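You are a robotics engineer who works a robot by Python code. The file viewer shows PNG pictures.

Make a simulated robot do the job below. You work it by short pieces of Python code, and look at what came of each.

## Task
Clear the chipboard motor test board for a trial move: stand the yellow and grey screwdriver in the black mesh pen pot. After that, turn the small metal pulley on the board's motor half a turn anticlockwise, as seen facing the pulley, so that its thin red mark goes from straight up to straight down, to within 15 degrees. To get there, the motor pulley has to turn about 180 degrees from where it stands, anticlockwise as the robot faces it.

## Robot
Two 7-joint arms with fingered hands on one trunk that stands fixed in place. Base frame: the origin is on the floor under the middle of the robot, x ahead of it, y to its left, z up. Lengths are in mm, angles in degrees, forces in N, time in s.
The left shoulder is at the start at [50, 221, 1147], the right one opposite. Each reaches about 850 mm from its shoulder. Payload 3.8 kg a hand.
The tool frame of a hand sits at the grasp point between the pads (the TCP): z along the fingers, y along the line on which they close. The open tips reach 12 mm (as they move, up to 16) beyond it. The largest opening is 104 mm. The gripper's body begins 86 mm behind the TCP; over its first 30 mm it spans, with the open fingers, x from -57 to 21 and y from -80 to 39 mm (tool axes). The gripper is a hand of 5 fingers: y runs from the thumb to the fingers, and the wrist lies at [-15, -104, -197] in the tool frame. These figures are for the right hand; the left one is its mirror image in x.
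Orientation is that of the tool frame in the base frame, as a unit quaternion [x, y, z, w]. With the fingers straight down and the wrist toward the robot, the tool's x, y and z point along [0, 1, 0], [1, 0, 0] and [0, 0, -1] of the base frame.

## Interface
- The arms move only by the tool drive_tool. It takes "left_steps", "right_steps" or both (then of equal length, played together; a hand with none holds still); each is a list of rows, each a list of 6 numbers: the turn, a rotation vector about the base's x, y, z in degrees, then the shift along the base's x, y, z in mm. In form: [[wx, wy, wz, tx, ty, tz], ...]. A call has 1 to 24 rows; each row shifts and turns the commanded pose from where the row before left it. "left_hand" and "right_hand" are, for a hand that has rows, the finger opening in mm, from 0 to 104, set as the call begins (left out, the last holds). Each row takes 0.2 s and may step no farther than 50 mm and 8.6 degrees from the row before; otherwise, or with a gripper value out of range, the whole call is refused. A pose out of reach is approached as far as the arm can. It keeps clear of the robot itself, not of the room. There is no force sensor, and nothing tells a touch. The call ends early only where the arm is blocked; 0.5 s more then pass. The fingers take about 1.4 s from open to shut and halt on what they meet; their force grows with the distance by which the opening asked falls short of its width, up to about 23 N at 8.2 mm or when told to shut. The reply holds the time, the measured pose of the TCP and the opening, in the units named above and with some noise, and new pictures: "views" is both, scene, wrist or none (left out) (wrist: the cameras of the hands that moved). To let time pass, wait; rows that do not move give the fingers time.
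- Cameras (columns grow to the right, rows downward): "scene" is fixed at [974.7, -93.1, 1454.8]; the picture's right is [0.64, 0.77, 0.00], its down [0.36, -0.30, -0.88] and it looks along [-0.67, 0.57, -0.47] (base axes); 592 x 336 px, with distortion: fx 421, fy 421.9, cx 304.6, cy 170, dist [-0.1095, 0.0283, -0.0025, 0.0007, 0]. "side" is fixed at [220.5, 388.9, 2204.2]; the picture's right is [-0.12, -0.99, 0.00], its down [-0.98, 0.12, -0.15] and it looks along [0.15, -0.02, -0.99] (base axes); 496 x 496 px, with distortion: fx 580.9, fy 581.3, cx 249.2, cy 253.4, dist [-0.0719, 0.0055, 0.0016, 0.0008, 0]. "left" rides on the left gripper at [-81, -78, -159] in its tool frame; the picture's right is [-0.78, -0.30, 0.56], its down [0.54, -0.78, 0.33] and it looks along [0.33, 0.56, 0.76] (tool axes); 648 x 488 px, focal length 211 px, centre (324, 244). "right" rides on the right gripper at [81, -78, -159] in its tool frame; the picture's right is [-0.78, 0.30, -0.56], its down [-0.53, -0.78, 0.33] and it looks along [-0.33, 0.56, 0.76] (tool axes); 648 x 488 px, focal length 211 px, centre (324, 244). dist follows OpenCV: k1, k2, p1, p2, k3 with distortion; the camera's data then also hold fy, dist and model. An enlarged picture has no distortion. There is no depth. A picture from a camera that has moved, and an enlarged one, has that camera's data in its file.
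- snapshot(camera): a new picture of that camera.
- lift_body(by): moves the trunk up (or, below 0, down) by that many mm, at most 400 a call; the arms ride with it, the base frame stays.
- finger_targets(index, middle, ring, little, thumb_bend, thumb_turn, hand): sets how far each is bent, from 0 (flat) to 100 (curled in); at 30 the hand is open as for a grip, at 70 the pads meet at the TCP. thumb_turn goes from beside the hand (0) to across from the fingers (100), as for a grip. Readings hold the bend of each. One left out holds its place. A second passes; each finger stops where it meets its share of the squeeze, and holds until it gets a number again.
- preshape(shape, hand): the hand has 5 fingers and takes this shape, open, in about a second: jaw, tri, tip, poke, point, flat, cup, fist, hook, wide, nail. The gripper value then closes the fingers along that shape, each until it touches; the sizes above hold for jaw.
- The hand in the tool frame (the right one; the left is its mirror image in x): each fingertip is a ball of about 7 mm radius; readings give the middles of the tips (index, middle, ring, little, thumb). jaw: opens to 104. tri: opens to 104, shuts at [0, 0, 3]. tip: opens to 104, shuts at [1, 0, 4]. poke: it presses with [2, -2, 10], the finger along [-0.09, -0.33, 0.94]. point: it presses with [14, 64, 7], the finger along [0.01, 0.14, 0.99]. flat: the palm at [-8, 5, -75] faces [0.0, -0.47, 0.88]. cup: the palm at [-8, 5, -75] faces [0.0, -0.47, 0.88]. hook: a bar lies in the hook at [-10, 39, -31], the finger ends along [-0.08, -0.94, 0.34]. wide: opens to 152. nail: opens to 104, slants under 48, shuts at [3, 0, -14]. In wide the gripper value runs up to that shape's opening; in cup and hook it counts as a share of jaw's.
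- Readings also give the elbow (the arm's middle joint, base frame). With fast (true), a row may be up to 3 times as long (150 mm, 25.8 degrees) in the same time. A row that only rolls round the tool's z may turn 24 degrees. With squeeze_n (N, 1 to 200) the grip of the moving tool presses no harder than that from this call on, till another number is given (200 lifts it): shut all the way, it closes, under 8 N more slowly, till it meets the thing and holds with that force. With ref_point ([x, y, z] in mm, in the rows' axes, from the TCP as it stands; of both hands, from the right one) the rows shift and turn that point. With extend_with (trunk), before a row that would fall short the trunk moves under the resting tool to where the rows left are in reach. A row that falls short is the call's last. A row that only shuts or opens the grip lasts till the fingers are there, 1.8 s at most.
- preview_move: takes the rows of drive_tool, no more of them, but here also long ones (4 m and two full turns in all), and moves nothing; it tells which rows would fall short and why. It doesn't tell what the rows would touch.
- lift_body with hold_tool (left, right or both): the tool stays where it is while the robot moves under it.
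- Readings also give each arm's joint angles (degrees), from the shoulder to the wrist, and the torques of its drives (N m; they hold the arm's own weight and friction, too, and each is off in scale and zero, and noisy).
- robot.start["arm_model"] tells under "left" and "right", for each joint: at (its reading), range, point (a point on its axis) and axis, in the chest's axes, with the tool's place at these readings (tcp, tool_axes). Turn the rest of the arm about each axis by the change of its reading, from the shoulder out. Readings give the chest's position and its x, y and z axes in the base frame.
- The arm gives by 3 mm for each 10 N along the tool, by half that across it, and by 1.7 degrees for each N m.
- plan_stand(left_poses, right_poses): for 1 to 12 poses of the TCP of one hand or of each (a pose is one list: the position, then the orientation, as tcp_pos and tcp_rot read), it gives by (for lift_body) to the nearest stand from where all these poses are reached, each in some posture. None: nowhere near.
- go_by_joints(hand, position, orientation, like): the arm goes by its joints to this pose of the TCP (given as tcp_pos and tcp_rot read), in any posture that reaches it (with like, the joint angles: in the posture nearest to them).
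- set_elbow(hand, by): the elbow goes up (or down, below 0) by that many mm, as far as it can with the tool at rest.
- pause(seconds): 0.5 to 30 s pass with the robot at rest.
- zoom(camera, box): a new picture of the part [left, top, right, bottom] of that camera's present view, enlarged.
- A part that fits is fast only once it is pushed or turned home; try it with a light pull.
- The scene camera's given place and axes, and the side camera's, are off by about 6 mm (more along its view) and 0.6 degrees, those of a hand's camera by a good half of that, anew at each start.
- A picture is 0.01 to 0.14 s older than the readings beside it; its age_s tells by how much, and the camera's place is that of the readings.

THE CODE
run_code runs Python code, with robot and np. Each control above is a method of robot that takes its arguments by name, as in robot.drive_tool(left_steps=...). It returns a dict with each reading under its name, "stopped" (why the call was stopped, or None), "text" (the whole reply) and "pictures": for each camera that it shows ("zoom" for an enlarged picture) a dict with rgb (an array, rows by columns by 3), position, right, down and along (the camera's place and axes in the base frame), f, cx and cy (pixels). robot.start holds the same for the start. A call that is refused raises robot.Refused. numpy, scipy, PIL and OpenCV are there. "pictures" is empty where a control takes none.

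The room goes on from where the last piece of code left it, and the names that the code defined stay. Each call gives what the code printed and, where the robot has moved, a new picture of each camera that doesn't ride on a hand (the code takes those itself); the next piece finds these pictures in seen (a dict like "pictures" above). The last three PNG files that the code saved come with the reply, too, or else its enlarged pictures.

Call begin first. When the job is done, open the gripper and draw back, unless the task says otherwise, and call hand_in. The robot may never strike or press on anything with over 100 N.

Request:
begin()

```text
The code runs in /workdir/runs/start0.
t: 0.0
left_tcp_pos: [341.8, 489.2, 1134.2]
left_tcp_rot: [0.706, 0.708, 0.0, 0.0]
left_width: 103.7
left_shape: jaw
left_bend: [30.0, 30.0, 30.0, 30.0, 30.0, 97.0]
left_fingertips: [[-6.3, 58.2, 3.4], [10.7, 59.4, 3.5], [28.2, 61.2, 0.0], [43.0, 57.0, -18.9], [0.2, -59.4, 1.8]]
left_joint angles: [0.2, 67.9, 61.9, 114.6, 81.5, -109.6, 5.0]
left_joint torques: [4.37, 12.58, 4.66, 0.37, -0.19, 0.91, 0.02]
left_elbow: [51.0, 500.4, 1059.7]
right_tcp_pos: [512.2, 15.9, 1145.2]
right_tcp_rot: [0.707, 0.707, 0.0, 0.0]
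right_width: 103.6
right_shape: jaw
right_bend: [30.0, 30.0, 30.0, 30.0, 30.0, 97.0]
right_fingertips: [[5.3, 58.1, 2.8], [-10.5, 59.0, 4.4], [-27.8, 59.6, -0.3], [-42.6, 56.9, -18.6], [-0.1, -58.8, 1.3]]
right_joint angles: [112.9, 20.3, -74.3, 94.8, -110.2, 98.9, -110.0]
right_joint torques: [18.4, 1.06, 7.64, -0.72, -0.35, -0.12, -0.31]
right_elbow: [321.4, -294.9, 1228.1]
trunk travel left (down, up): [-225.0, 231.0]
chest position: [11.3, 0.0, 1152.0]
chest axes: [[0.99, 0.0, -0.141], [0.0, 1.0, -0.0001], [0.141, 0.0001, 0.99]]
at 0 s; pictures: scene, side
```

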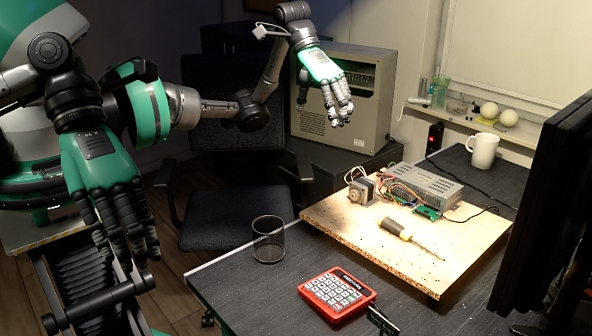

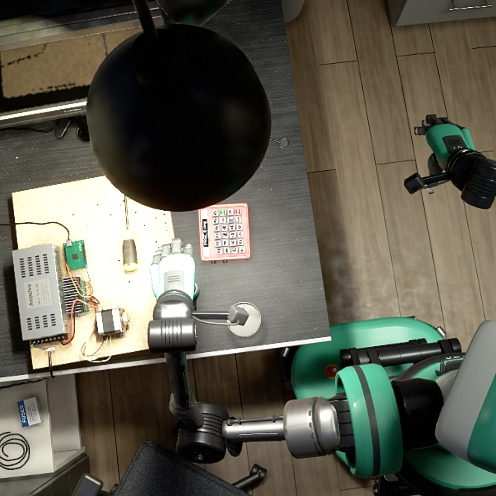

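```python
from PIL import Image
import cv2, json
print(robot.start.keys())
print(robot.start['arm_model'])
for k,v in robot.start['pictures'].items():
    print(k,{a:b for a,b in v.items() if a!='rgb'})
def save(p,name,scale=1):
    im=Image.fromarray(np.asarray(p['rgb']).astype(np.uint8))
    if scale!=1: im=im.resize((int(im.width*scale),int(im.height*scale)),Image.LANCZOS)
    im.save(name)
z1=robot.zoom(camera='scene',box=[290,130,530,310])['pictures']['zoom']
z2=robot.zoom(camera='side',box=[0,170,200,390])['pictures']['zoom']
l=robot.snapshot(camera='left')['pictures']['left']
print({a:b for a,b in z1.items() if a!='rgb'},z1['rgb'].shape)
print({a:b for a,b in l.items() if a!='rgb'})
save(z1,'a.png');save(z2,'b.png');save(l,'c.png',1.5)
```

```text
dict_keys(['stopped', 'text', 't', 'left_tcp_pos', 'left_tcp_rot', 'left_width', 'left_shape', 'left_bend', 'left_fingertips', 'left_joint angles', 'left_joint torques', 'left_elbow', 'right_tcp_pos', 'right_tcp_rot', 'right_width', 'right_shape', 'right_bend', 'right_fingertips', 'right_joint angles', 'right_joint torques', 'right_elbow', 'trunk travel left (down, up)', 'chest position', 'chest axes', 'pictures', 'arm_model'])
{'left': {'at': [0.23, 67.89, 61.95, 114.56, 81.5, -109.64, 5.04], 'range': [[-66.0, 170.0], [-23.0, 147.0], [-147.0, 147.0], [2.0, 144.0], [-164.0, 164.0], [-115.0, 115.0], [-172.0, 172.0]], 'point': [[39.7, 151.9, 0.2], [39.7, 221.0, 0.3], [39.9, 302.1, -32.7], [54.0, 501.3, -85.4], [104.3, 521.6, 9.2], [198.8, 503.1, 210.4], [237.8, 503.1, 171.6]], 'axis': [[0.0, -1.0, -0.0001], [1.0, 0.0, 0.0042], [-0.0016, -0.9265, 0.3763], [0.8843, -0.1769, -0.432], [-0.4239, 0.0831, -0.9019], [-0.0626, -0.9961, -0.0624], [-0.7084, 0.0003, 0.7058]], 'slides': [False, False, False, False, False, False, False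], 'tcp': [330.0, 488.0, 29.8], 'tool_axes': [[0.0006, 1.0, 0.0001], [0.99, -0.0006, 0.141], [0.141, 0.0001, -0.99]]}, 'right': {'at': [112.94, 20.33, -74.28, 94.81, -110.22, 98.87, -109.96], 'range': [[-66.0, 170.0], [-23.0, 147.0], [-147.0, 147.0], [2.0, 144.0], [-164.0, 164.0], [-115.0, 115.0], [-172.0, 172.0]], 'point': [[39.7, -152.2, 0.2], [39.7, -221.2, 0.2], [115.4, -251.7, 32.2], [297.9, -296.0, 118.2], [337.4, -206.6, 166.5], [366.2, 0.5, 244.1], [405.1, 0.5, 205.3]], 'axis': [[0.0, -1.0, -0.0001], [0.3899, 0.0001, -0.9208], [0.8635, -0.3475, 0.3656], [-0.462, -0.2542, 0.8496], [0.1292, 0.9285, 0.3481], [-0.6637, 0.3418, -0.6654], [0.708, 0.0001, -0.7062]], 'slides': [False, False, False, False, False, False, False], 'tcp': [497.3, 15.5, 63.5], 'tool_axes': [[0.0003, 1.0, 0.0005], [0.9901, -0.0004, 0.1405], [0.1405, 0.0004, -0.9901]]}}
scene {'position': array([ 974.7,  -93.1, 1454.8]), 'right': array([0.6421, 0.7666, 0.    ]), 'down': array([ 0.3636, -0.3045, -0.8804]), 'along': array([-0.6749,  0.5653, -0.4742]), 'f': 421.0, 'cx': 304.6, 'cy': 170.0, 'fy': 421.9, 'dist': array([-0.1095,  0.0283, -0.0025,  0.0007,  0.    ]), 'model': 'radial', 'age_s': 0.041}
right {'position': array([ 433.6,   95. , 1303.9]), 'right': array([ 0.2953, -0.7769,  0.556 ]), 'down': array([-0.7772, -0.5339, -0.3332]), 'along': array([ 0.5558, -0.3337, -0.7614]), 'f': 210.7, 'cx': 324.0, 'cy': 244.0, 'age_s': 0.038}
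left {'position': array([ 262.6,  408.4, 1292.5]), 'right': array([-0.2978, -0.7747, -0.5578]), 'down': array([-0.7766,  0.5364, -0.3304]), 'along': array([ 0.5551,  0.3348, -0.7614]), 'f': 210.7, 'cx': 324.0, 'cy': 244.0, 'age_s': 0.031}
side {'position': array([ 220.5,  388.9, 2204.2]), 'right': array([-0.1178, -0.993 ,  0.    ]), 'down': array([-0.9822,  0.1165, -0.1473]), 'along': array([ 0.1463, -0.0174, -0.9891]), 'f': 580.9, 'cx': 249.2, 'cy': 253.4, 'fy': 581.3, 'dist': array([-0.0719,  0.0055,  0.0016,  0.0008,  0.    ]), 'model': 'radial', 'age_s': 0.039}
{'position': array([ 974.7,  -93.1, 1454.8]), 'right': array([0.6421, 0.7666, 0.    ]), 'down': array([ 0.3636, -0.3045, -0.8804]), 'along': array([-0.6749,  0.5653, -0.4742]), 'f': 752.1, 'cx': 98.9, 'cy': 72.8, 'age_s': 0.041} (335, 592, 3)
{'position': array([ 262.6,  408.4, 1292.5]), 'right': array([-0.2978, -0.7747, -0.5578]), 'down': array([-0.7766,  0.5364, -0.3304]), 'along': array([ 0.5551,  0.3348, -0.7614]), 'f': 210.7, 'cx': 324.0, 'cy': 244.0, 'age_s': 0.031}
at 0 s; pictures: a.png, b.png, c.png
```

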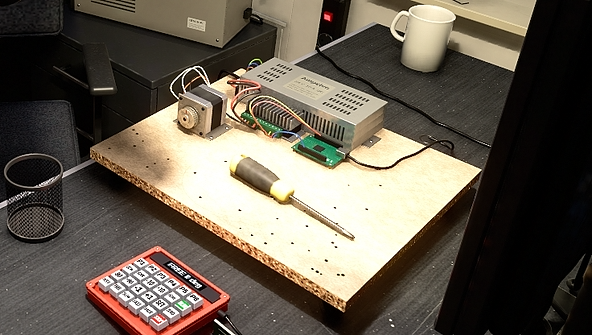

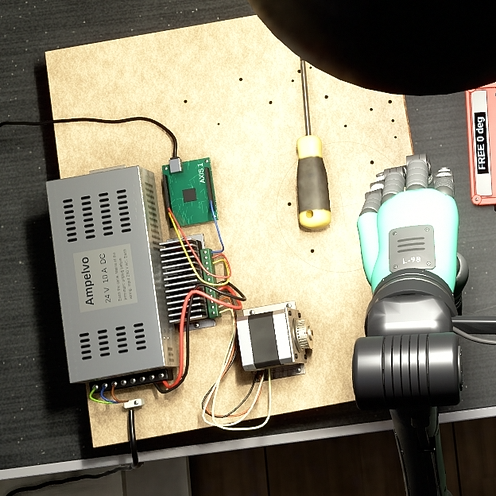

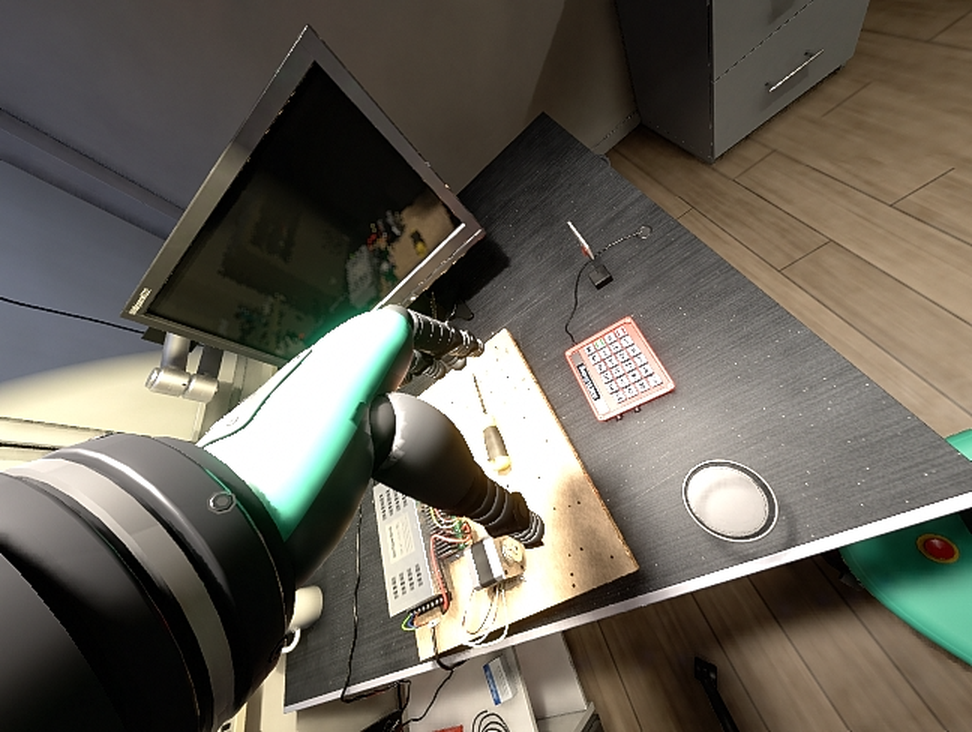

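```python
from scipy.spatial.transform import Rotation as Rot
np.set_printoptions(precision=1,suppress=True,linewidth=160)
def ray(p,u,v):
    fx=p['f'];fy=p.get('fy',fx)
    if 'dist' in p:
        K=np.array([[fx,0,p['cx']],[0,fy,p['cy']],[0,0,1]])
        xy=cv2.undistortPoints(np.array([[[u,v]]],float),K,np.array(p['dist'],float))[0,0]
    else: xy=np.array([(u-p['cx'])/fx,(v-p['cy'])/fy])
    d=np.array(p['right'])*xy[0]+np.array(p['down'])*xy[1]+np.array(p['along'])
    return np.array(p['position'],float),d/np.linalg.norm(d)
def proj(p,X):
    d=np.array(X,float)-p['position']
    x,y,z=d@p['right'],d@p['down'],d@p['along']
    x/=z;y/=z
    if 'dist' in p:
        k1,k2,p1,p2,k3=p['dist'];r2=x*x+y*y
        s=1+k1*r2+k2*r2*r2+k3*r2**3
        x,y=x*s+2*p1*x*y+p2*(r2+2*x*x),y*s+p1*(r2+2*y*y)+2*p2*x*y
    return np.array([p['cx']+p['f']*x,p['cy']+p.get('fy',p['f'])*y])
def tri(*obs):
    A=np.zeros((3,3));b=np.zeros(3);rs=[]
    for p,u,v in obs:
        o,d=ray(p,u,v);M=np.eye(3)-np.outer(d,d);A+=M;b+=M@o;rs.append((o,M))
    X=np.linalg.solve(A,b)
    return X,np.array([np.linalg.norm(M@(X-o)) for o,M in rs])
def onz(p,u,v,z):
    o,d=ray(p,u,v);return o+d*(z-o[2])/d[2]
def onplane(p,u,v,P,n):
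    o,d=ray(p,u,v);n=np.array(n,float);return o+d*((np.array(P)-o)@n)/(d@n)
def zoom(cam,box): return robot.zoom(camera=cam,box=[int(b) for b in box])['pictures']['zoom']
def snap(cam): return robot.snapshot(camera=cam)['pictures'][cam]
S0=robot.start['pictures']['scene'];T0=robot.start['pictures']['side']
print('board corner far-left',tri((z1,481,169),(z2,46,52)))
print('board corner near-right',tri((z1,90,149),(l,638/1.5,569/1.5)))
print('board corner far-right',tri((z1,347,303),(l,505/1.5,329/1.5)))
print('handle end',tri((z1,235,166),(z2,316,226),(l,503/1.5,469/1.5)))
print('collar',tri((z1,291,198),(z2,308,137)))
print('tip',tri((z1,354,238),(l,475/1.5,376/1.5)))
print('pulley',tri((z1,187,117),(z2,311,336),(l,515/1.5,551/1.5)))
print('pot top',tri((S0,268,224),(T0,245,319),(l,730/1.5,500/1.5)))
za=zoom('scene',[335,165,395,215]);zb=zoom('side',[85,295,145,355]);zc=zoom('left',[300,335,380,405])
save(za,'a.png',1.5);save(zb,'b.png',1.5);save(zc,'c.png',1.5)
```

```text
board corner far-left (array([643.6, 931.6, 804.1]), array([7.7, 7.7]))
board corner near-right (array([224.8, 525. , 798.6]), array([6.2, 6.2]))
board corner far-right (array([666.3, 550.2, 801.4]), array([5., 5.]))
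handle end (array([413.2, 650.1, 815.1]), array([10.3,  5.7,  6.1]))
collar (array([512.6, 648.1, 813.2]), array([6.9, 6.9]))
tip (array([608.5, 648.8, 806.8]), array([4., 4.]))
pulley (array([295.9, 663.3, 837.7]), array([6.7, 3.5, 5.4]))
pot top (array([263.7, 391.9, 841.6]), array([6.4, 6. , 5. ]))
at 0 s; pictures: a.png, b.png, c.png
```

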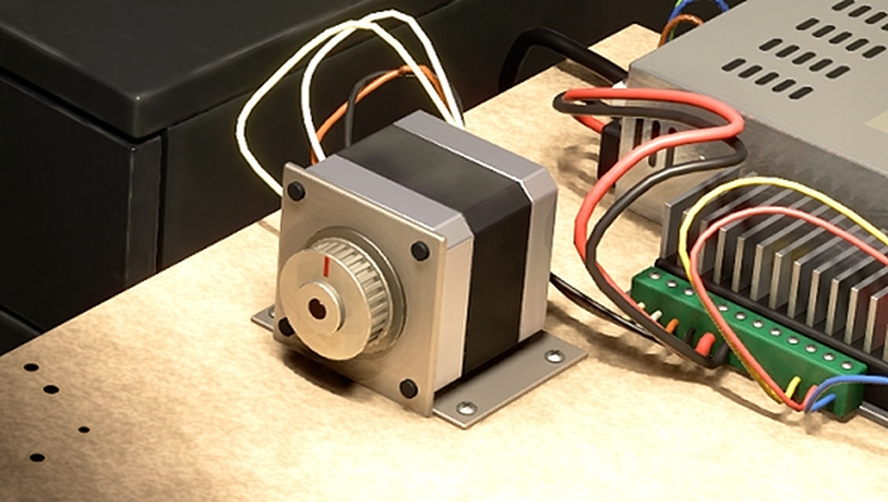

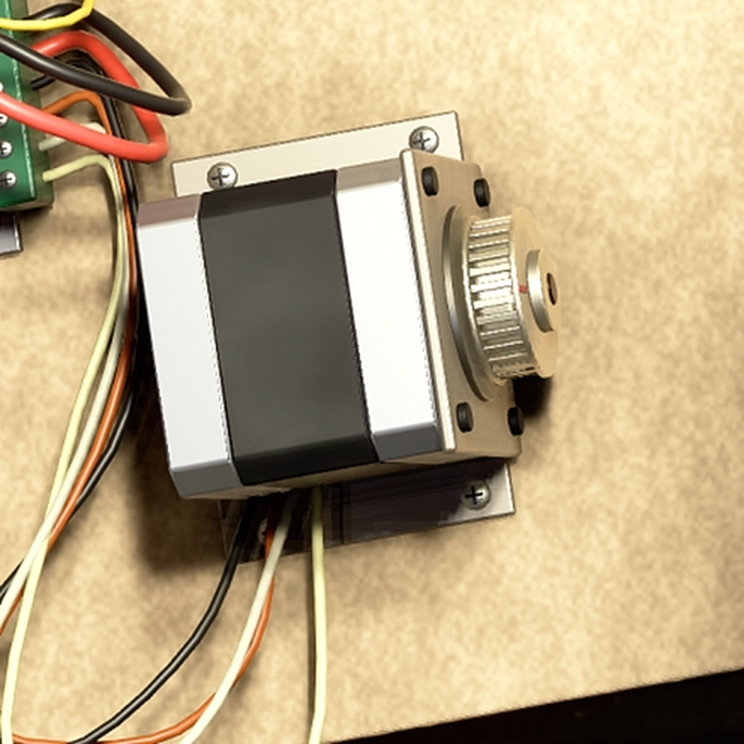

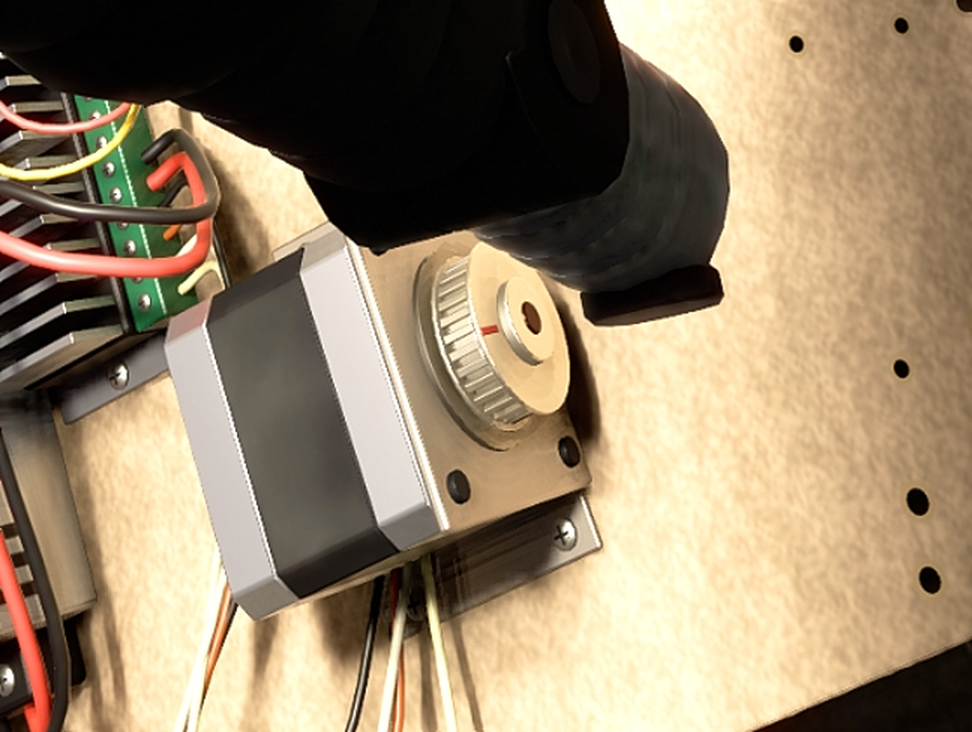

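```python
zp1=zoom('scene',[215,205,320,270]);zp2=zoom('left',[435,295,540,375]);zs=zoom('scene',[370,205,460,270])
save(zp1,'a.png',1.5);save(zp2,'b.png',1.5);save(zs,'c.png',1.5)
for z in (zp1,zp2,zs): print(z['rgb'].shape)
```

```text
(335, 592, 3)
(488, 648, 3)
(335, 592, 3)
at 0 s; pictures: a.png, b.png, c.png
```

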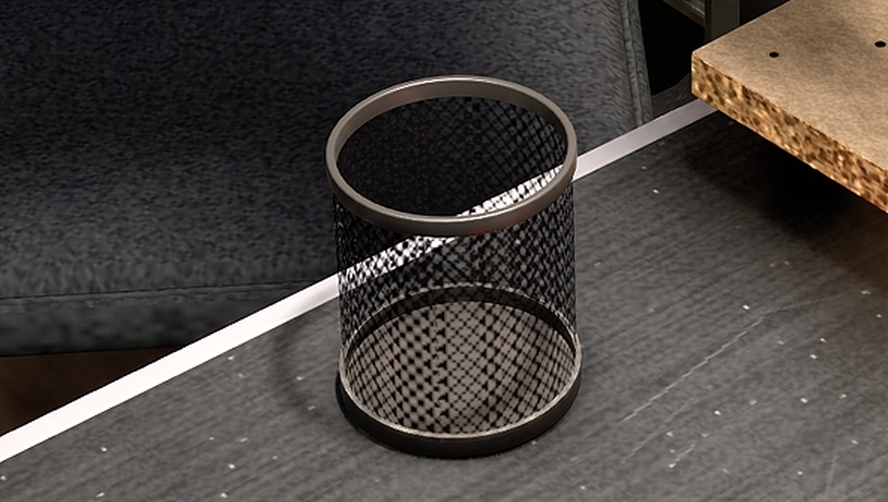

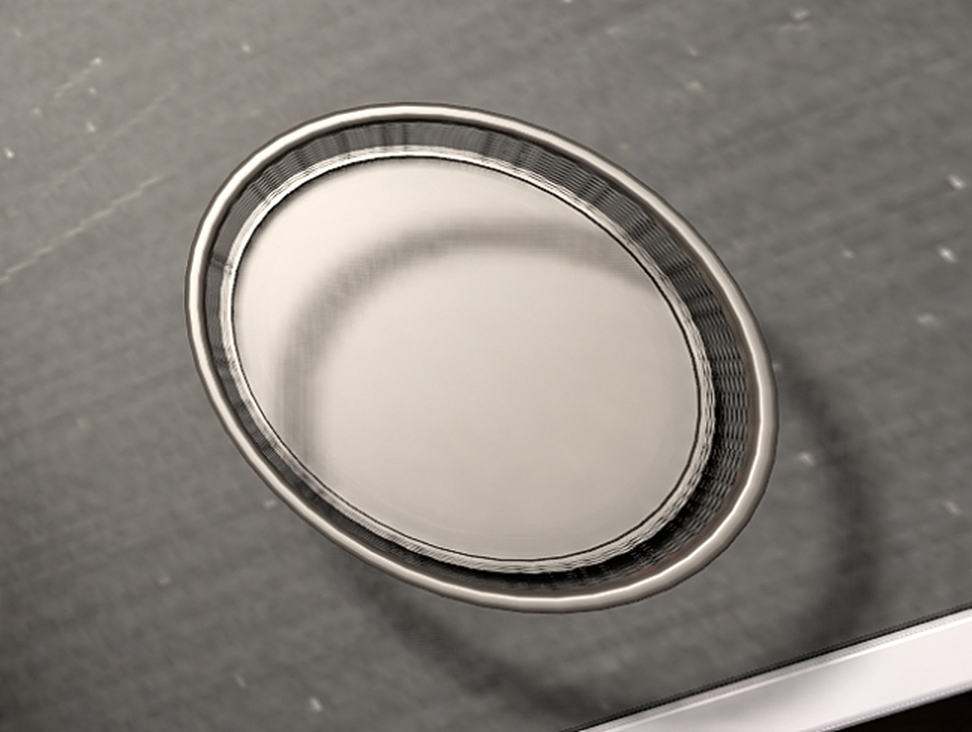

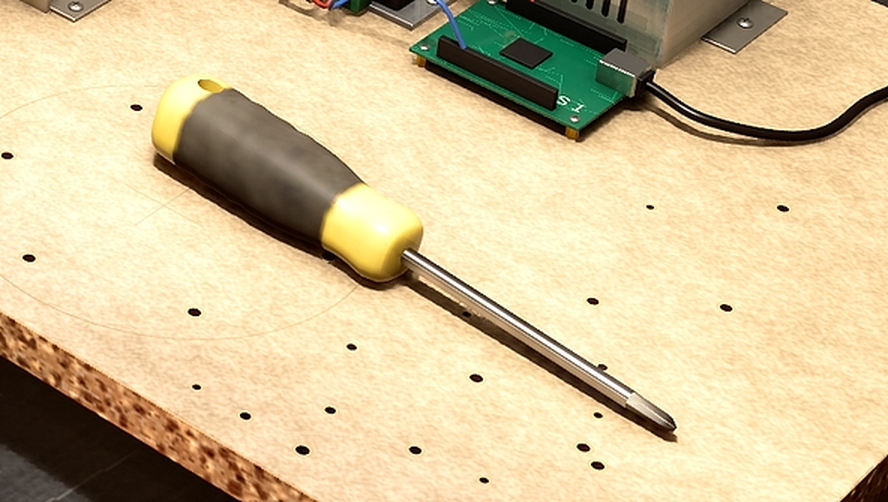

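```python
from scipy.optimize import least_squares
def fitcirc(obs,z0,c0,r0):
    def res(x):
        out=[]
        for p,pts in obs:
            for u,v in pts:
                X=onz(p,u,v,x[2]);out.append(np.hypot(X[0]-x[0],X[1]-x[1])-x[3])
        return out
    s=least_squares(res,[c0[0],c0[1],z0,r0]);return s.x,np.abs(s.fun).max()
k=1.5
top1=[(u/k,v/k) for u,v in [(331,152),(453,79),(573,145),(453,219),(370,101),(540,195),(365,199),(535,98)]]
top2=[(u/k,v/k) for u,v in [(195,300),(400,110),(768,420),(560,603),(255,160),(620,185),(330,520),(725,545)]]
print('rim',fitcirc([(zp1,top1),(zp2,top2)],840,(264,392),38))
b1=[(u/k,v/k) for u,v in [(340,368),(460,437),(580,355),(460,286),(375,415),(550,410)]]
b2=[(u/k,v/k) for u,v in [(226,300),(400,151),(710,420),(540,568),(280,185),(600,220),(340,495)]]
print('lower band top',fitcirc([(zp1,b1),(zp2,b2)],760,(264,392),38))
ST={'left':{},'right':{}}
CMD={}
def upd(r):
    global last
    last=r
    for h in ('left','right'):
        if h+'_tcp_pos' in r:
            ST[h]['p']=np.array(r[h+'_tcp_pos'],float);ST[h]['R']=Rot.from_quat(r[h+'_tcp_rot'])
    return r
upd(robot.start)
CMD['left']=[ST['left']['p'].copy(),Rot.from_matrix(np.array([[0,1,0],[1,0,0],[0,0,-1.]]))]
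def frame(y,z):
    z=np.array(z,float);z/=np.linalg.norm(z);y=np.array(y,float);y=y-z*(y@z);y/=np.linalg.norm(y)
    return Rot.from_matrix(np.column_stack([np.cross(y,z),y,z]))
def rows_between(p0,R0,p1,R1,mm=30,deg=6):
    rv=(R1*R0.inv()).as_rotvec(degrees=True);d=np.array(p1,float)-p0
    n=max(1,int(np.ceil(max(np.linalg.norm(d)/mm,np.linalg.norm(rv)/deg))))
    return [[float(a) for a in list(rv/n)+list(d/n)] for _ in range(n)]
def status(r,h='left'):
    e=(ST[h]['R']*CMD[h][1].inv()).as_rotvec(degrees=True)
    print('t',r['t'],'stop',r['stopped'],'pos',ST[h]['p'],'err',ST[h]['p']-CMD[h][0],'roterr',e,'w',r.get(h+'_width'),'\n  q',r.get(h+'_joint angles'),'elbow',r.get(h+'_elbow'),'tau',r.get(h+'_joint torques'))
def go(p=None,R=None,h='left',mm=30,deg=6,quiet=False,**kw):
    p0,R0=CMD[h]
    p=p0 if p is None else np.array(p,float);R=R0 if R is None else R
    rows=rows_between(p0,R0,p,R,mm,deg)
    for i in range(0,len(rows),24):
        r=upd(robot.drive_tool(**{h+'_steps':rows[i:i+24]},**kw))
        if r['stopped']:
            print(r['text']);CMD[h]=[ST[h]['p'].copy(),ST[h]['R']];return r
    CMD[h]=[p.copy(),R]
    if not quiet: status(r,h)
    return r
def preview(way,h='left'):
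    p0,R0=CMD[h];rows=[]
    for p,R in way:
        rows+=rows_between(p0,R0,p,R,1000,170);p0,R0=np.array(p,float),R
    return robot.preview_move(**{h+'_steps':rows})
Rg=frame([0,1,0],[0,0,-1])
r=preview([([450,649,1000],Rg),([450,649,817],Rg),([450,649,1000],Rg),([264,392,1030],frame([0,-1,0],[1,0,0])),([264,392,910],frame([0,-1,0],[1,0,0]))]);print(r['text'])
r=preview([([450,649,1000],Rg),([450,649,817],Rg),([450,649,1000],Rg),([264,392,1030],frame([1,0,0],[0,1,0])),([264,392,910],frame([1,0,0],[0,1,0]))]);print(r['text'])
r=preview([([450,649,1000],Rg),([450,649,817],Rg),([450,649,1000],Rg),([264,392,1030],frame([0,1,0],[-1,0,0])),([264,392,910],frame([0,1,0],[-1,0,0]))]);print(r['text'])
print(r.keys())
```

```text
rim (array([260.4, 393.1, 838. ,  39.8]), np.float64(5.884912513031587))
lower band top (array([260.2, 393.4, 749.6,  40.9]), np.float64(6.148271507419054))
left hand would fall short: row 4, 5, 6 (row 4: joint 4 at its end (1 is at the shoulder); short by 28.0 mm and 15.0 degrees; another posture of the arm reaches the last pose; with extend_with the robot looks for a place from which the rows are in reach)
left fingertips at the last pose, as now bent (base frame): [[267.0, 333.0, 905.0], [268.0, 332.0, 922.0], [264.0, 331.0, 939.0], [245.0, 334.0, 954.0], [266.0, 450.0, 911.0]]
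left hand would fall short: row 4, 5 (row 4: joint 6 at its end (1 is at the shoulder); short by 189.0 mm and 71.0 degrees; the last pose is in reach with the trunk moved by 50.0 mm; with extend_with the robot looks for a place from which the rows are in reach)
left fingertips at the last pose, as now bent (base frame): [[322.0, 394.0, 905.0], [323.0, 395.0, 922.0], [324.0, 391.0, 939.0], [321.0, 372.0, 954.0], [205.0, 393.0, 911.0]]
left hand would fall short: row 4, 5 (row 4: joint 2, 6 at its end (1 is at the shoulder); short by 74.0 mm and 21.0 degrees; another posture of the arm reaches the last pose; with extend_with the robot looks for a place from which the rows are in reach)
left fingertips at the last pose, as now bent (base frame): [[261.0, 449.0, 905.0], [260.0, 450.0, 922.0], [264.0, 451.0, 939.0], [283.0, 448.0, 954.0], [262.0, 332.0, 911.0]]
dict_keys(['stopped', 'text', 'left hand would fall short', 'left fingertips at the last pose, as now bent (base frame)', 'pictures'])
at 0 s; pictures: scene, side
```

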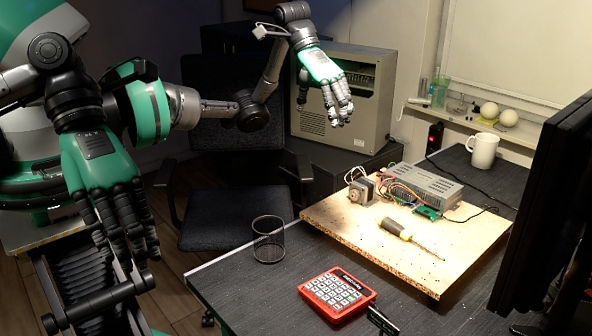

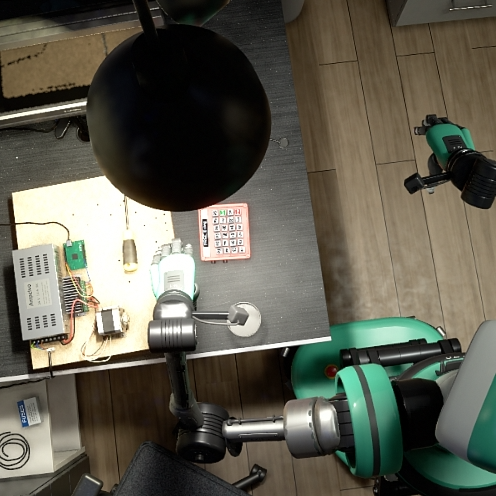

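```python
AM=robot.start['arm_model']
def fk(q,h='left',chest=None):
    m=AM[h]
    cp,ca=chest if chest is not None else (np.array(last['chest position']),np.array(last['chest axes']))
    Rm=np.eye(3);t=np.zeros(3);pts=[];axs=[]
    for i in range(7):
        a=np.array(m['axis'][i]);a=a/np.linalg.norm(a);P=np.array(m['point'][i])
        pts.append(Rm@P+t);axs.append(Rm@a)
        Ri=Rot.from_rotvec(a*np.radians(q[i]-m['at'][i])).as_matrix()
        t=Rm@(P-Ri@P)+t;Rm=Rm@Ri
    tcp=Rm@np.array(m['tcp'])+t;Rt=Rm@np.array(m['tool_axes']).T
    C=ca.T
    return C@tcp+cp,C@Rt,np.array([C@p+cp for p in pts]),np.array([C@a for a in axs])
print(fk(last['left_joint angles'])[:3])
def ik(p,R,q0,h='left',chest=None,it=60,center=0.0):
    rg=np.array(AM[h]['range']);q=np.array(q0,float);Rm=R.as_matrix()
    for i in range(it):
        t,Rt,pts,axs=fk(q,h,chest)
        e=np.r_[p-t,200*Rot.from_matrix(Rm@Rt.T).as_rotvec()]
        J=np.vstack([np.cross(axs,t-pts).T,200*axs.T])
        Jp=J.T@np.linalg.inv(J@J.T+100*np.eye(6))
        dq=Jp@e
        if center:
            mid=rg.mean(1);hf=(rg[:,1]-rg[:,0])/2;s=(q-mid)/hf
            g=-center*np.sign(s)*np.abs(s)**7
            dq+= (np.eye(7)-np.linalg.pinv(J)@J)@g
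        m=np.abs(dq).max()
        if m>0.4: dq*=0.4/m
        q=np.clip(q+np.degrees(dq),rg[:,0],rg[:,1])
        if np.linalg.norm(e)<0.3 and (not center or i>25):break
    return q,np.linalg.norm(e),pts
def margin(q,h='left'):
    rg=np.array(AM[h]['range']);return np.minimum(q-rg[:,0],rg[:,1]-q).min()
rng=np.random.default_rng(0)
def iks(p,R,h='left',n=10,chest=None):
    rg=np.array(AM[h]['range']);out=[]
    for i in range(n):
        q0=rg[:,0]+(rg[:,1]-rg[:,0])*(0.15+0.7*rng.random(7))
        q,e,pts=ik(np.array(p,float),R,q0,h,chest,center=0.5)
        if e<2 and not any(np.abs(q-o[1]).max()<25 for o in out): out.append((margin(q,h),q,pts))
    return sorted(out,key=lambda o:-o[0])
import time
t0=time.time()
for nm,R in (('A',Rg),('B',frame([0,-1,0],[0,0,-1]))):
    for m,q,pts in iks([450,649,815],R)[:3]: print(nm,round(m),q.round(),'elbow',pts[3].round(),'wrist',pts[5].round())
print(time.time()-t0)
```

```text
(array([ 342.4,  487.8, 1134.7]), array([[ 0.,  1., -0.],
       [ 1., -0.,  0.],
       [ 0., -0., -1.]]), array([[  50.6,  151.9, 1146.6],
       [  50.6,  221. , 1146.7],
       [  46.2,  302.1, 1114. ],
       [  52.7,  501.3, 1059.8],
       [ 116. ,  521.5, 1146.3],
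       [ 238.1,  502.8, 1332. ],
       [ 271.2,  502.8, 1288.1]]))
A 22 [ -44.  120.    5.   78. -101.   52.  -69.] elbow [ 185.  473. 1215.] wrist [ 435.  545. 1012.]
A 21 [ 89.  -2. 103.  78. -95. -40.  19.] elbow [ 339.  241. 1098.] wrist [ 435.  545. 1012.]
A 15 [ 114.   11.  132.   78.   25.   19. -133.] elbow [ 328.  298. 1203.] wrist [ 435.  545. 1012.]
0.970207691192627
at 0 s; pictures: none, as the robot has not moved
```

```python
def Rrel(az,up,el=0):
    # fingers along azimuth az, pitched down by el; tool x up (up=1) or down (-1)
    z=np.array([np.cos(np.radians(az))*np.cos(np.radians(el)),np.sin(np.radians(az))*np.cos(np.radians(el)),-np.sin(np.radians(el))])
    y=np.cross(z,[0,0,up]);return frame(y,z)
for up in (1,-1):
  for az in range(-150,181,30):
    s=iks([262,392,905],Rrel(az,up,15),n=6)
    for m,q,pts in s[:2]:
        if m>4: print(up,az,round(m),q.round(),'elbow',pts[3].round(),'wrist',pts[5].round())
for nm,R in (('B',frame([0,-1,0],[0,0,-1])),):
    for m,q,pts in iks([450,649,815],R,n=20)[:4]: print(nm,round(m),q.round(),'elbow',pts[3].round(),'wrist',pts[5].round())
```

```text
1 -150 8 [ 105.  -15.  130.   87.    8.   96. -131.] elbow [ 338.  167. 1164.] wrist [476. 395. 971.]
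1 -60 17 [ -5. 113. -47.  93.   3.  98. -53.] elbow [  92.  498. 1233.] wrist [259. 606. 971.]
1 -60 16 [ 56. 104. -88.  93. -14.  99. -35.] elbow [  19.  511. 1175.] wrist [259. 606. 971.]
1 -30 25 [  4. 122. -71. 109.  28.  84. -64.] elbow [  72.  483. 1276.] wrist [153. 576. 971.]
1 -30 25 [  74.  122. -110.  109.   -5.   77.  -32.] elbow [ -76.  482. 1189.] wrist [153. 576. 971.]
1 0 16 [-38.   2.  62. 128. -62.  83.  21.] elbow [-150.  259.  936.] wrist [ 75. 496. 971.]
1 0 16 [ -28.   -3.   66.  128.  111.  -93. -155.] elbow [-111.  234.  902.] wrist [ 75. 496. 971.]
1 120 6 [-17.  -3.  -8. 138. -84. -90. -14.] elbow [-48. 199. 871.] wrist [265. 178. 971.]
1 120 6 [-18.  -6.  -8. 138.  95.  88. 166.] elbow [-49. 188. 873.] wrist [265. 178. 971.]
1 150 9 [   5.  -14.    4.  119.  -98. -104.  -13.] elbow [ 66. 154. 861.] wrist [371. 208. 971.]
1 150 5 [  5. -13.   4. 119.  83. 105. 167.] elbow [ 65. 159. 860.] wrist [372. 208. 971.]
-1 -150 6 [  56.   83.  -79.   75.  156. -109.  -48.] elbow [ 103.  507. 1108.] wrist [378. 580. 942.]
-1 -150 6 [ 56.  83. -79.  75. -24. 109. 132.] elbow [ 103.  507. 1107.] wrist [378. 580. 941.]
-1 -120 21 [-45.  68.  34.  86. -27.  94. 148.] elbow [ -12.  497. 1069.] wrist [269. 613. 941.]
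-1 -120 12 [ -25.   53.   34.   86.  136. -103.  -19.] elbow [-19. 463. 996.] wrist [269. 613. 942.]
-1 -90 23 [-28.  25.  54. 103. 121. -92.  -4.] elbow [-87. 366. 932.] wrist [158. 586. 942.]
-1 -90 12 [-54.  42.  49. 103. -34.  74. 159.] elbow [-118.  433. 1034.] wrist [158. 587. 941.]
-1 -60 22 [ 27. 121. -98. 122.  63.  66.  84.] elbow [   5.  487. 1263.] wrist [ 74. 508. 941.]
-1 -60 22 [  47.  123. -110.  122. -126.  -58.  -90.] elbow [ -51.  478. 1244.] wrist [ 74. 508. 941.]
-1 -30 4 [ 151.   58.  116.  140.  -71.  -99. -116.] elbow [ 139.  483. 1245.] wrist [ 41. 399. 942.]
-1 -30 4 [  33.  120. -111.  140.   95.   72.   58.] elbow [ -16.  486. 1254.] wrist [ 41. 399. 941.]
-1 60 9 [-22.  -9.  -7. 135. -92. -99. 157.] elbow [-69. 170. 884.] wrist [255. 171. 941.]
-1 60 9 [-22. -10.  -7. 135.  87.  99. -23.] elbow [-69. 166. 884.] wrist [255. 171. 942.]
-1 150 7 [101. -15. 131.  82.  23. 108.  39.] elbow [ 339.  168. 1143.] wrist [483. 385. 942.]
at 0 s; pictures: none, as the robot has not moved
```

```python
def simpath(way,q0,center=0.2,show=True):
    q=np.array(q0,float);p0,R0=way[0];p0=np.array(p0,float)
    q,e,pts=ik(p0,R0,q,center=center);worst=99
    if show: print('  ',p0,q.round(),round(e,1),'elbow',pts[3].round())
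    for p,R in way[1:]:
        p=np.array(p,float);rv=(R*R0.inv()).as_rotvec();n=max(2,int(np.linalg.norm(rv)/0.15),int(np.linalg.norm(p-p0)/40))
        em=0;mm=99
        for i in range(1,n+1):
            q,e,pts=ik(p0+(p-p0)*i/n,Rot.from_rotvec(rv*i/n)*R0,q,center=center);em=max(em,e);mm=min(mm,margin(q))
        worst=min(worst,mm if em<3 else -em)
        if show: print('  ',p,q.round(),'e',round(em,1),'margin',round(mm),'elbow',pts[3].round())
        p0,R0=p,R
    return q,worst
for q0 in ([-44,120,5,78,-101,52,-69],[10,70,50,90,-100,60,-90],[30,110,-50,80,-60,60,-60]):
    print(q0)
    simpath([([450,649,1050],Rg),([450,649,815],Rg),([450,649,1000],Rg),([330,480,1060],Rrel(-35,1,10)),([262,392,1040],Rrel(-35,1,10)),([262,392,900],Rrel(-35,1,15))],q0)
```

```text
[-44, 120, 5, 78, -101, 52, -69]
   [ 450.  649. 1050.] [ -6. 122.  -1.  80. -94.  77. -91.] 0.0 elbow [ 117.  470. 1287.]
   [450. 649. 815.] [ -44.  120.    5.   78. -101.   52.  -69.] e 0.0 margin 22 elbow [ 185.  473. 1215.]
   [ 450.  649. 1000.] [-10. 119.  -3.  83. -97.  72. -86.] e 0.0 margin 28 elbow [ 122.  476. 1274.]
   [ 330.  480. 1060.] [ 45. 117. -70.  87.  12.  99. -22.] e 14.2 margin 0 elbow [  -8.  493. 1241.]
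   [ 262.  392. 1040.] [ 59. 133. -85. 114.   7.  89. -27.] e 0.0 margin 14 elbow [ -84.  456. 1260.]
   [262. 392. 900.] [ 47. 116. -93. 106.   5.  81. -44.] e 0.0 margin 19 elbow [ -14.  496. 1225.]
[10, 70, 50, 90, -100, 60, -90]
   [ 450.  649. 1050.] [ -13.  106.   22.   80. -112.   90.  -94.] 0.0 elbow [ 110.  498. 1223.]
   [450. 649. 815.] [ -44.  120.    5.   78. -101.   52.  -69.] e 0.0 margin 22 elbow [ 185.  473. 1215.]
   [ 450.  649. 1000.] [-10. 119.  -3.  83. -97.  72. -86.] e 0.0 margin 28 elbow [ 122.  476. 1274.]
   [ 330.  480. 1060.] [ 45. 117. -70.  87.  12.  99. -22.] e 14.2 margin 0 elbow [  -8.  493. 1241.]
   [ 262.  392. 1040.] [ 59. 133. -85. 114.   7.  89. -27.] e 0.0 margin 14 elbow [ -84.  456. 1260.]
   [262. 392. 900.] [ 47. 116. -93. 106.   5.  81. -44.] e 0.0 margin 19 elbow [ -14.  496. 1225.]
[30, 110, -50, 80, -60, 60, -60]
   [ 450.  649. 1050.] [ -6. 118.   3.  80. -98.  80. -91.] 0.0 elbow [ 114.  478. 1274.]
   [450. 649. 815.] [ -44.  120.    5.   78. -101.   52.  -69.] e 0.0 margin 22 elbow [ 185.  473. 1215.]
   [ 450.  649. 1000.] [-10. 119.  -3.  83. -97.  72. -86.] e 0.0 margin 28 elbow [ 122.  476. 1274.]
   [ 330.  480. 1060.] [ 45. 117. -70.  87.  12.  99. -22.] e 14.2 margin 0 elbow [  -8.  493. 1241.]
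   [ 262.  392. 1040.] [ 59. 133. -85. 114.   7.  89. -27.] e 0.0 margin 14 elbow [ -84.  456. 1260.]
   [262. 392. 900.] [ 47. 116. -93. 106.   5.  81. -44.] e 0.0 margin 19 elbow [ -14.  496. 1225.]
at 0 s; pictures: none, as the robot has not moved
```

```python
print('monitor top right',tri((S0,547,122),(l,122/1.5,316/1.5)))
print('monitor bottom left',tri((S0,489,308),(l,485/1.5,233/1.5)))
print('monitor top',tri((S0,547,122),(l,307/1.5,26/1.5)))
print('monitor bottom',tri((S0,489,308),(l,280/1.5,360/1.5)))
q0=np.array(last['left_joint angles'])
q1,e,pts=ik(np.array([400,580,1100.]),Rg,[-6,122,-1,80,-94,77,-91],center=0.2)
print(q1,e)
for s in np.linspace(0,1,11):
    t,Rt,pts,_=fk(q0+(q1-q0)*s);print(round(s,1),t.round(),'wrist',pts[5].round(),'elbow',pts[3].round(),'z',Rt[:,2])
```

```text
monitor top right (array([ 672.4,  831.5, 1201.7]), array([69.2, 69.2]))
monitor bottom left (array([793.5, 473.7, 917. ]), array([2.7, 2.7]))
monitor top (array([ 795.7,  474.6, 1258.9]), array([3., 3.]))
monitor bottom (array([700.5, 703.4, 952.6]), array([195.6, 195.6]))
[ 16.1 125.7 -10.5  99.5 -92.2  86.2 -85. ] 2.1558306708947732e-05
0.0 [ 342.  488. 1135.] wrist [ 238.  503. 1332.] elbow [  53.  501. 1060.] z [-0.  0. -1.]
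0.1 [ 421.  538. 1182.] wrist [ 271.  482. 1338.] elbow [  61.  508. 1086.] z [ 0.2  0.4 -0.9]
0.2 [ 477.  574. 1258.] wrist [ 301.  463. 1340.] elbow [  68.  512. 1113.] z [ 0.4  0.7 -0.6]
0.3 [ 513.  570. 1348.] wrist [ 327.  446. 1338.] elbow [  73.  514. 1140.] z [ 0.5  0.9 -0.1]
0.4 [ 538.  515. 1420.] wrist [ 349.  433. 1333.] elbow [  76.  513. 1167.] z [0.5 0.7 0.5]
0.5 [ 560.  426. 1439.] wrist [ 367.  425. 1325.] elbow [  77.  509. 1194.] z [0.6 0.3 0.8]
0.6 [ 577.  344. 1390.] wrist [ 381.  423. 1316.] elbow [  77.  504. 1220.] z [ 0.6 -0.3  0.7]
0.7 [ 581.  312. 1287.] wrist [ 390.  428. 1307.] elbow [  74.  496. 1246.] z [ 0.6 -0.7  0.3]
0.8 [ 557.  355. 1172.] wrist [ 394.  439. 1301.] elbow [  70.  487. 1270.] z [ 0.6 -0.8 -0.3]
0.9 [ 496.  460. 1099.] wrist [ 393.  455. 1297.] elbow [  64.  475. 1293.] z [ 0.4 -0.4 -0.8]
1.0 [ 400.  580. 1100.] wrist [ 385.  476. 1297.] elbow [  56.  461. 1315.] z [-0.  0. -1.]
at 0 s; pictures: none, as the robot has not moved
```

```python
pts=np.array([onz(zp2,u/1.5,v/1.5,744) for u,v in [(870,520),(790,375),(370,590),(470,680),(830,630),(850,450),(285,370),(360,265),(500,230),(600,245)]])
s=least_squares(lambda x:np.hypot(pts[:,0]-x[0],pts[:,1]-x[1])-x[2],[250,390,42]);print(s.x,s.fun)
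rimL=np.array([onz(zp2,u,v,838) for u,v in top2]);s2=least_squares(lambda x:np.hypot(rimL[:,0]-x[0],rimL[:,1]-x[1])-x[2],[250,390,42]);print(s2.x)
d=np.r_[s2.x[:2]-s.x[:2],94];o=np.r_[s2.x[:2],838]
for z in (1500,1600,1700,1800): print(z,o+d*(z-838)/94,onz(T0,180,120,z))
r=snap('right');save(r,'a.png',1.5)
```

```text
[238.  394.6  46.3] [ 1.1 -0.8 -1.1  0.9 -1.4  1.1  0.8  0.  -0.5 -0.2]
[262.8 397.9  40.1]
1500 [ 437.9  421.3 1500. ] [ 506.  444. 1500.]
1600 [ 464.4  424.8 1600. ] [ 465.5  436.2 1600. ]
1700 [ 490.8  428.4 1700. ] [ 424.9  428.4 1700. ]
1800 [ 517.2  431.9 1800. ] [ 384.4  420.5 1800. ]
at 0 s; pictures: a.png
```

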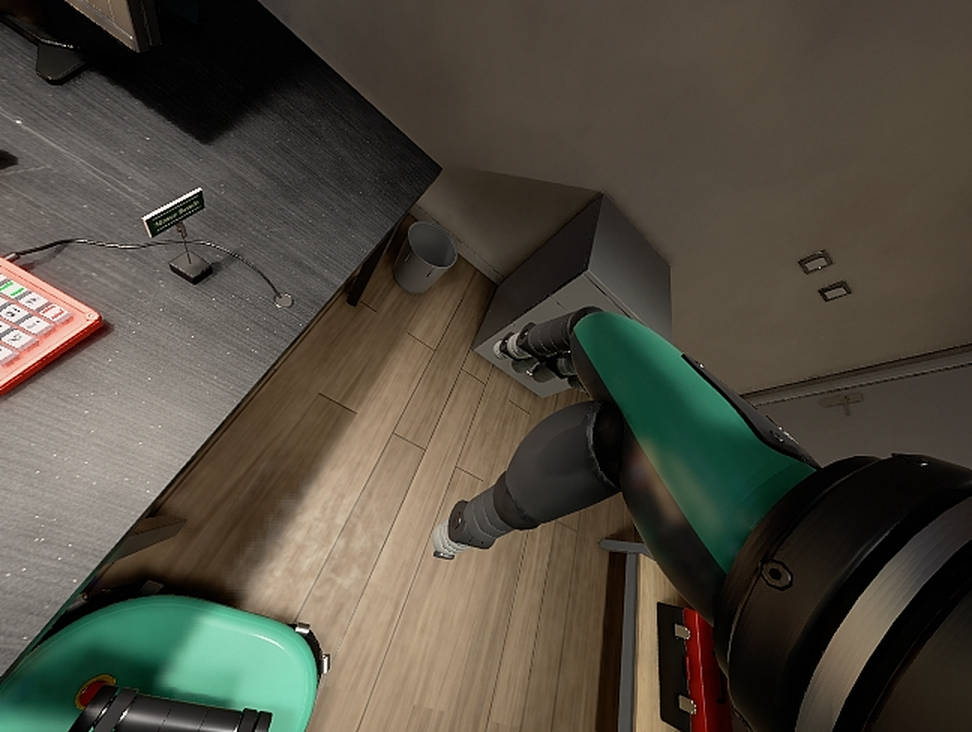

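```python
V=[l]
go([430,620,1030],Rg)
robot.pause(seconds=0.5)
v=snap('left');V.append(v);save(v,'a.png',1.5)
```

```text
t 3.7 stop None pos [ 430.   619.6 1031.1] err [ 0.  -0.4  1.1] roterr [ 0.2 -0.1  0.1] w 103.7 
  q [-11.8, 95.8, 28.5, 91.6, 58.2, -99.3, 88.8] elbow [88.0, 507.9, 1182.5] tau [8.61, 12.68, 7.52, -0.82, -1.07, -0.03, -0.18]
at 4 s; pictures: scene, side, a.png
```

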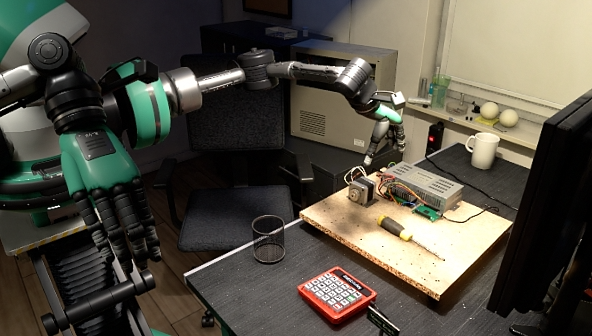

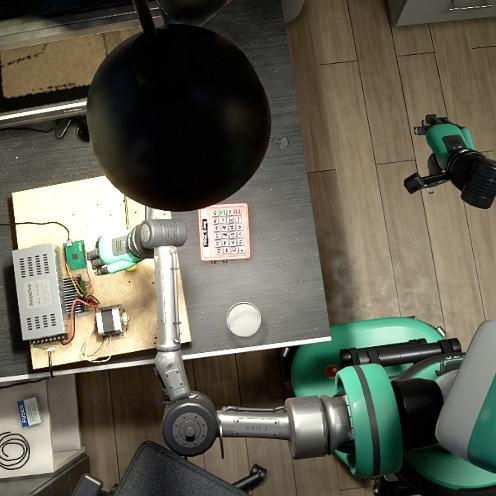

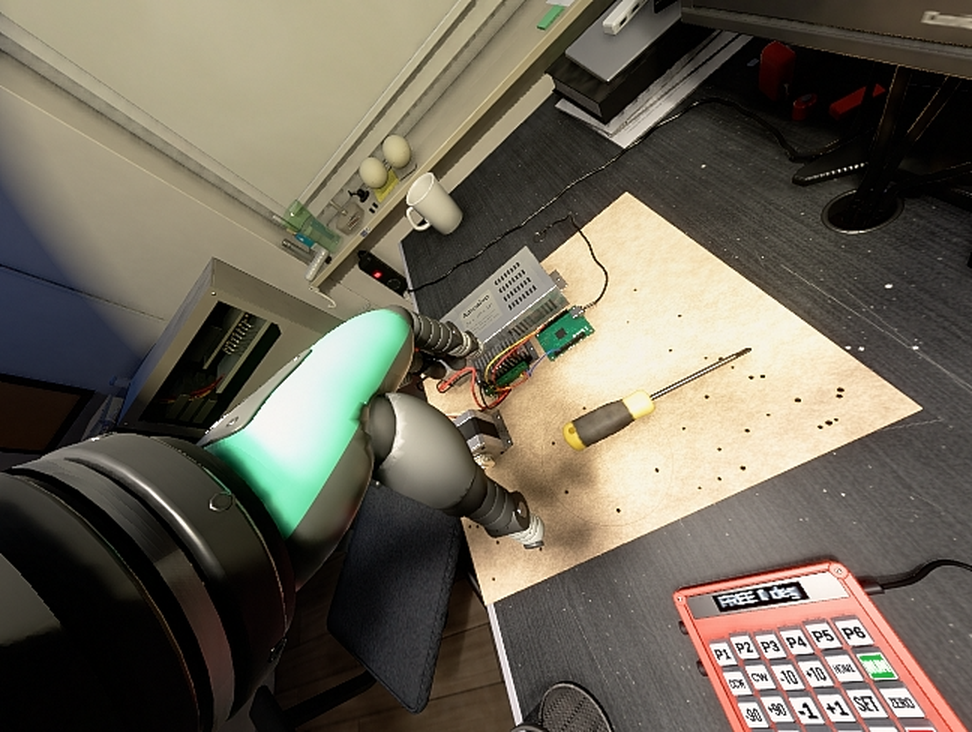

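```python
def holes(p,dbg=None):
    g=cv2.cvtColor(np.asarray(p['rgb']).astype(np.uint8),cv2.COLOR_RGB2GRAY).astype(np.float32)
    bg=cv2.medianBlur(g.astype(np.uint8),21).astype(np.float32)
    d=(bg-g)/np.maximum(bg,1)
    m=((d>0.35)&(bg>90)).astype(np.uint8)
    n,lab,st,cen=cv2.connectedComponentsWithStats(m)
    out=[]
    for i in range(1,n):
        x,y,w,h,a=st[i]
        if a<2 or w>20 or h>20 or max(w,h)>2.5*min(w,h)+1 or a<0.5*w*h: continue
        x0,y0,x1,y1=x-2,y-2,x+w+2,y+h+2
        if x0<3 or y0<3 or x1>g.shape[1]-3 or y1>g.shape[0]-3: continue
        ring=d[y0-1:y1+1,x0-1:x1+1].copy();ring[2:-2,2:-2]=0
        if np.abs(ring).max()>0.25: continue
        W=np.clip(d[y0:y1,x0:x1]-0.1,0,None);yy,xx=np.mgrid[y0:y1,x0:x1]
        u,v=(W*xx).sum()/W.sum(),(W*yy).sum()/W.sum()
        X=onz(p,u,v,801)
        if 215<X[0]<665 and 525<X[1]<800: out.append((u,v,X))
    return out
def boxfor(p,pts,pad=6):
    uv=np.array([proj(p,X) for X in pts]);H,W=p['rgb'].shape[:2]
    return [max(0,uv[:,0].min()-pad),max(0,uv[:,1].min()-pad),min(W,uv[:,0].max()+pad),min(H,uv[:,1].max()+pad)]
OBS=[]
def collect(cam):
    p=snap(cam)
    for x0,x1 in ((225,450),(450,665)):
        b=boxfor(p,[(x0,530,801),(x1,530,801),(x0,740,801),(x1,740,801)])
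        if b[2]-b[0]<20 or b[3]-b[1]<20: continue
        z=zoom(cam,b);hs=holes(z);OBS.append((cam,z,hs));print(cam,np.round(b),len(hs))
    return p
collect('left');collect('scene');collect('side')
go([430,500,1000],frame([1,0.5,0],[0,0,-1]));robot.pause(seconds=0.5)
v=collect('left');V.append(v);save(v,'a.png',1.5)
collect('scene')
go([330,540,980],frame([1,0,0],[0,0.3,-1]));robot.pause(seconds=0.5)
v=collect('left');V.append(v);save(v,'b.png',1.5)
```

```text
left [291. 242. 447. 409.] 11
left [372. 175. 630. 367.] 22
scene [297. 180. 422. 256.] 13
scene [357. 212. 493. 305.] 21
side [ 90. 246. 196. 361.] 9
side [ 83. 162. 187. 269.] 9
t 7.0 stop None pos [ 429.3  499.3 1001.6] err [-0.7 -0.7  1.6] roterr [ 0.   0.  -0.2] w 103.7 
  q [-12.8, 67.3, 43.8, 117.2, 57.2, -87.3, 33.4] elbow [36.0, 496.6, 1050.4] tau [6.15, 11.78, 7.05, 0.92, -0.61, 0.76, -0.05]
left [264. 288. 382. 468.] 10
left [281. 184. 381. 301.] 17
scene [297. 180. 422. 256.] 12
scene [357. 212. 493. 305.] 20
t 9.0 stop None pos [329.2 539.2 980. ] err [-0.8 -0.8  0. ] roterr [ 0.1 -0.1 -0.1] w 103.7 
  q [-23.9, 45.3, 64.4, 127.8, 59.1, -88.7, -13.9] elbow [-38.2, 445.9, 981.8] tau [2.38, 10.93, 5.03, 1.97, -0.31, 0.79, -0.01]
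left [311. 218. 481. 409.] 10
left [290. 151. 391. 291.] 16
at 10 s; pictures: scene, side, a.png, b.png
```

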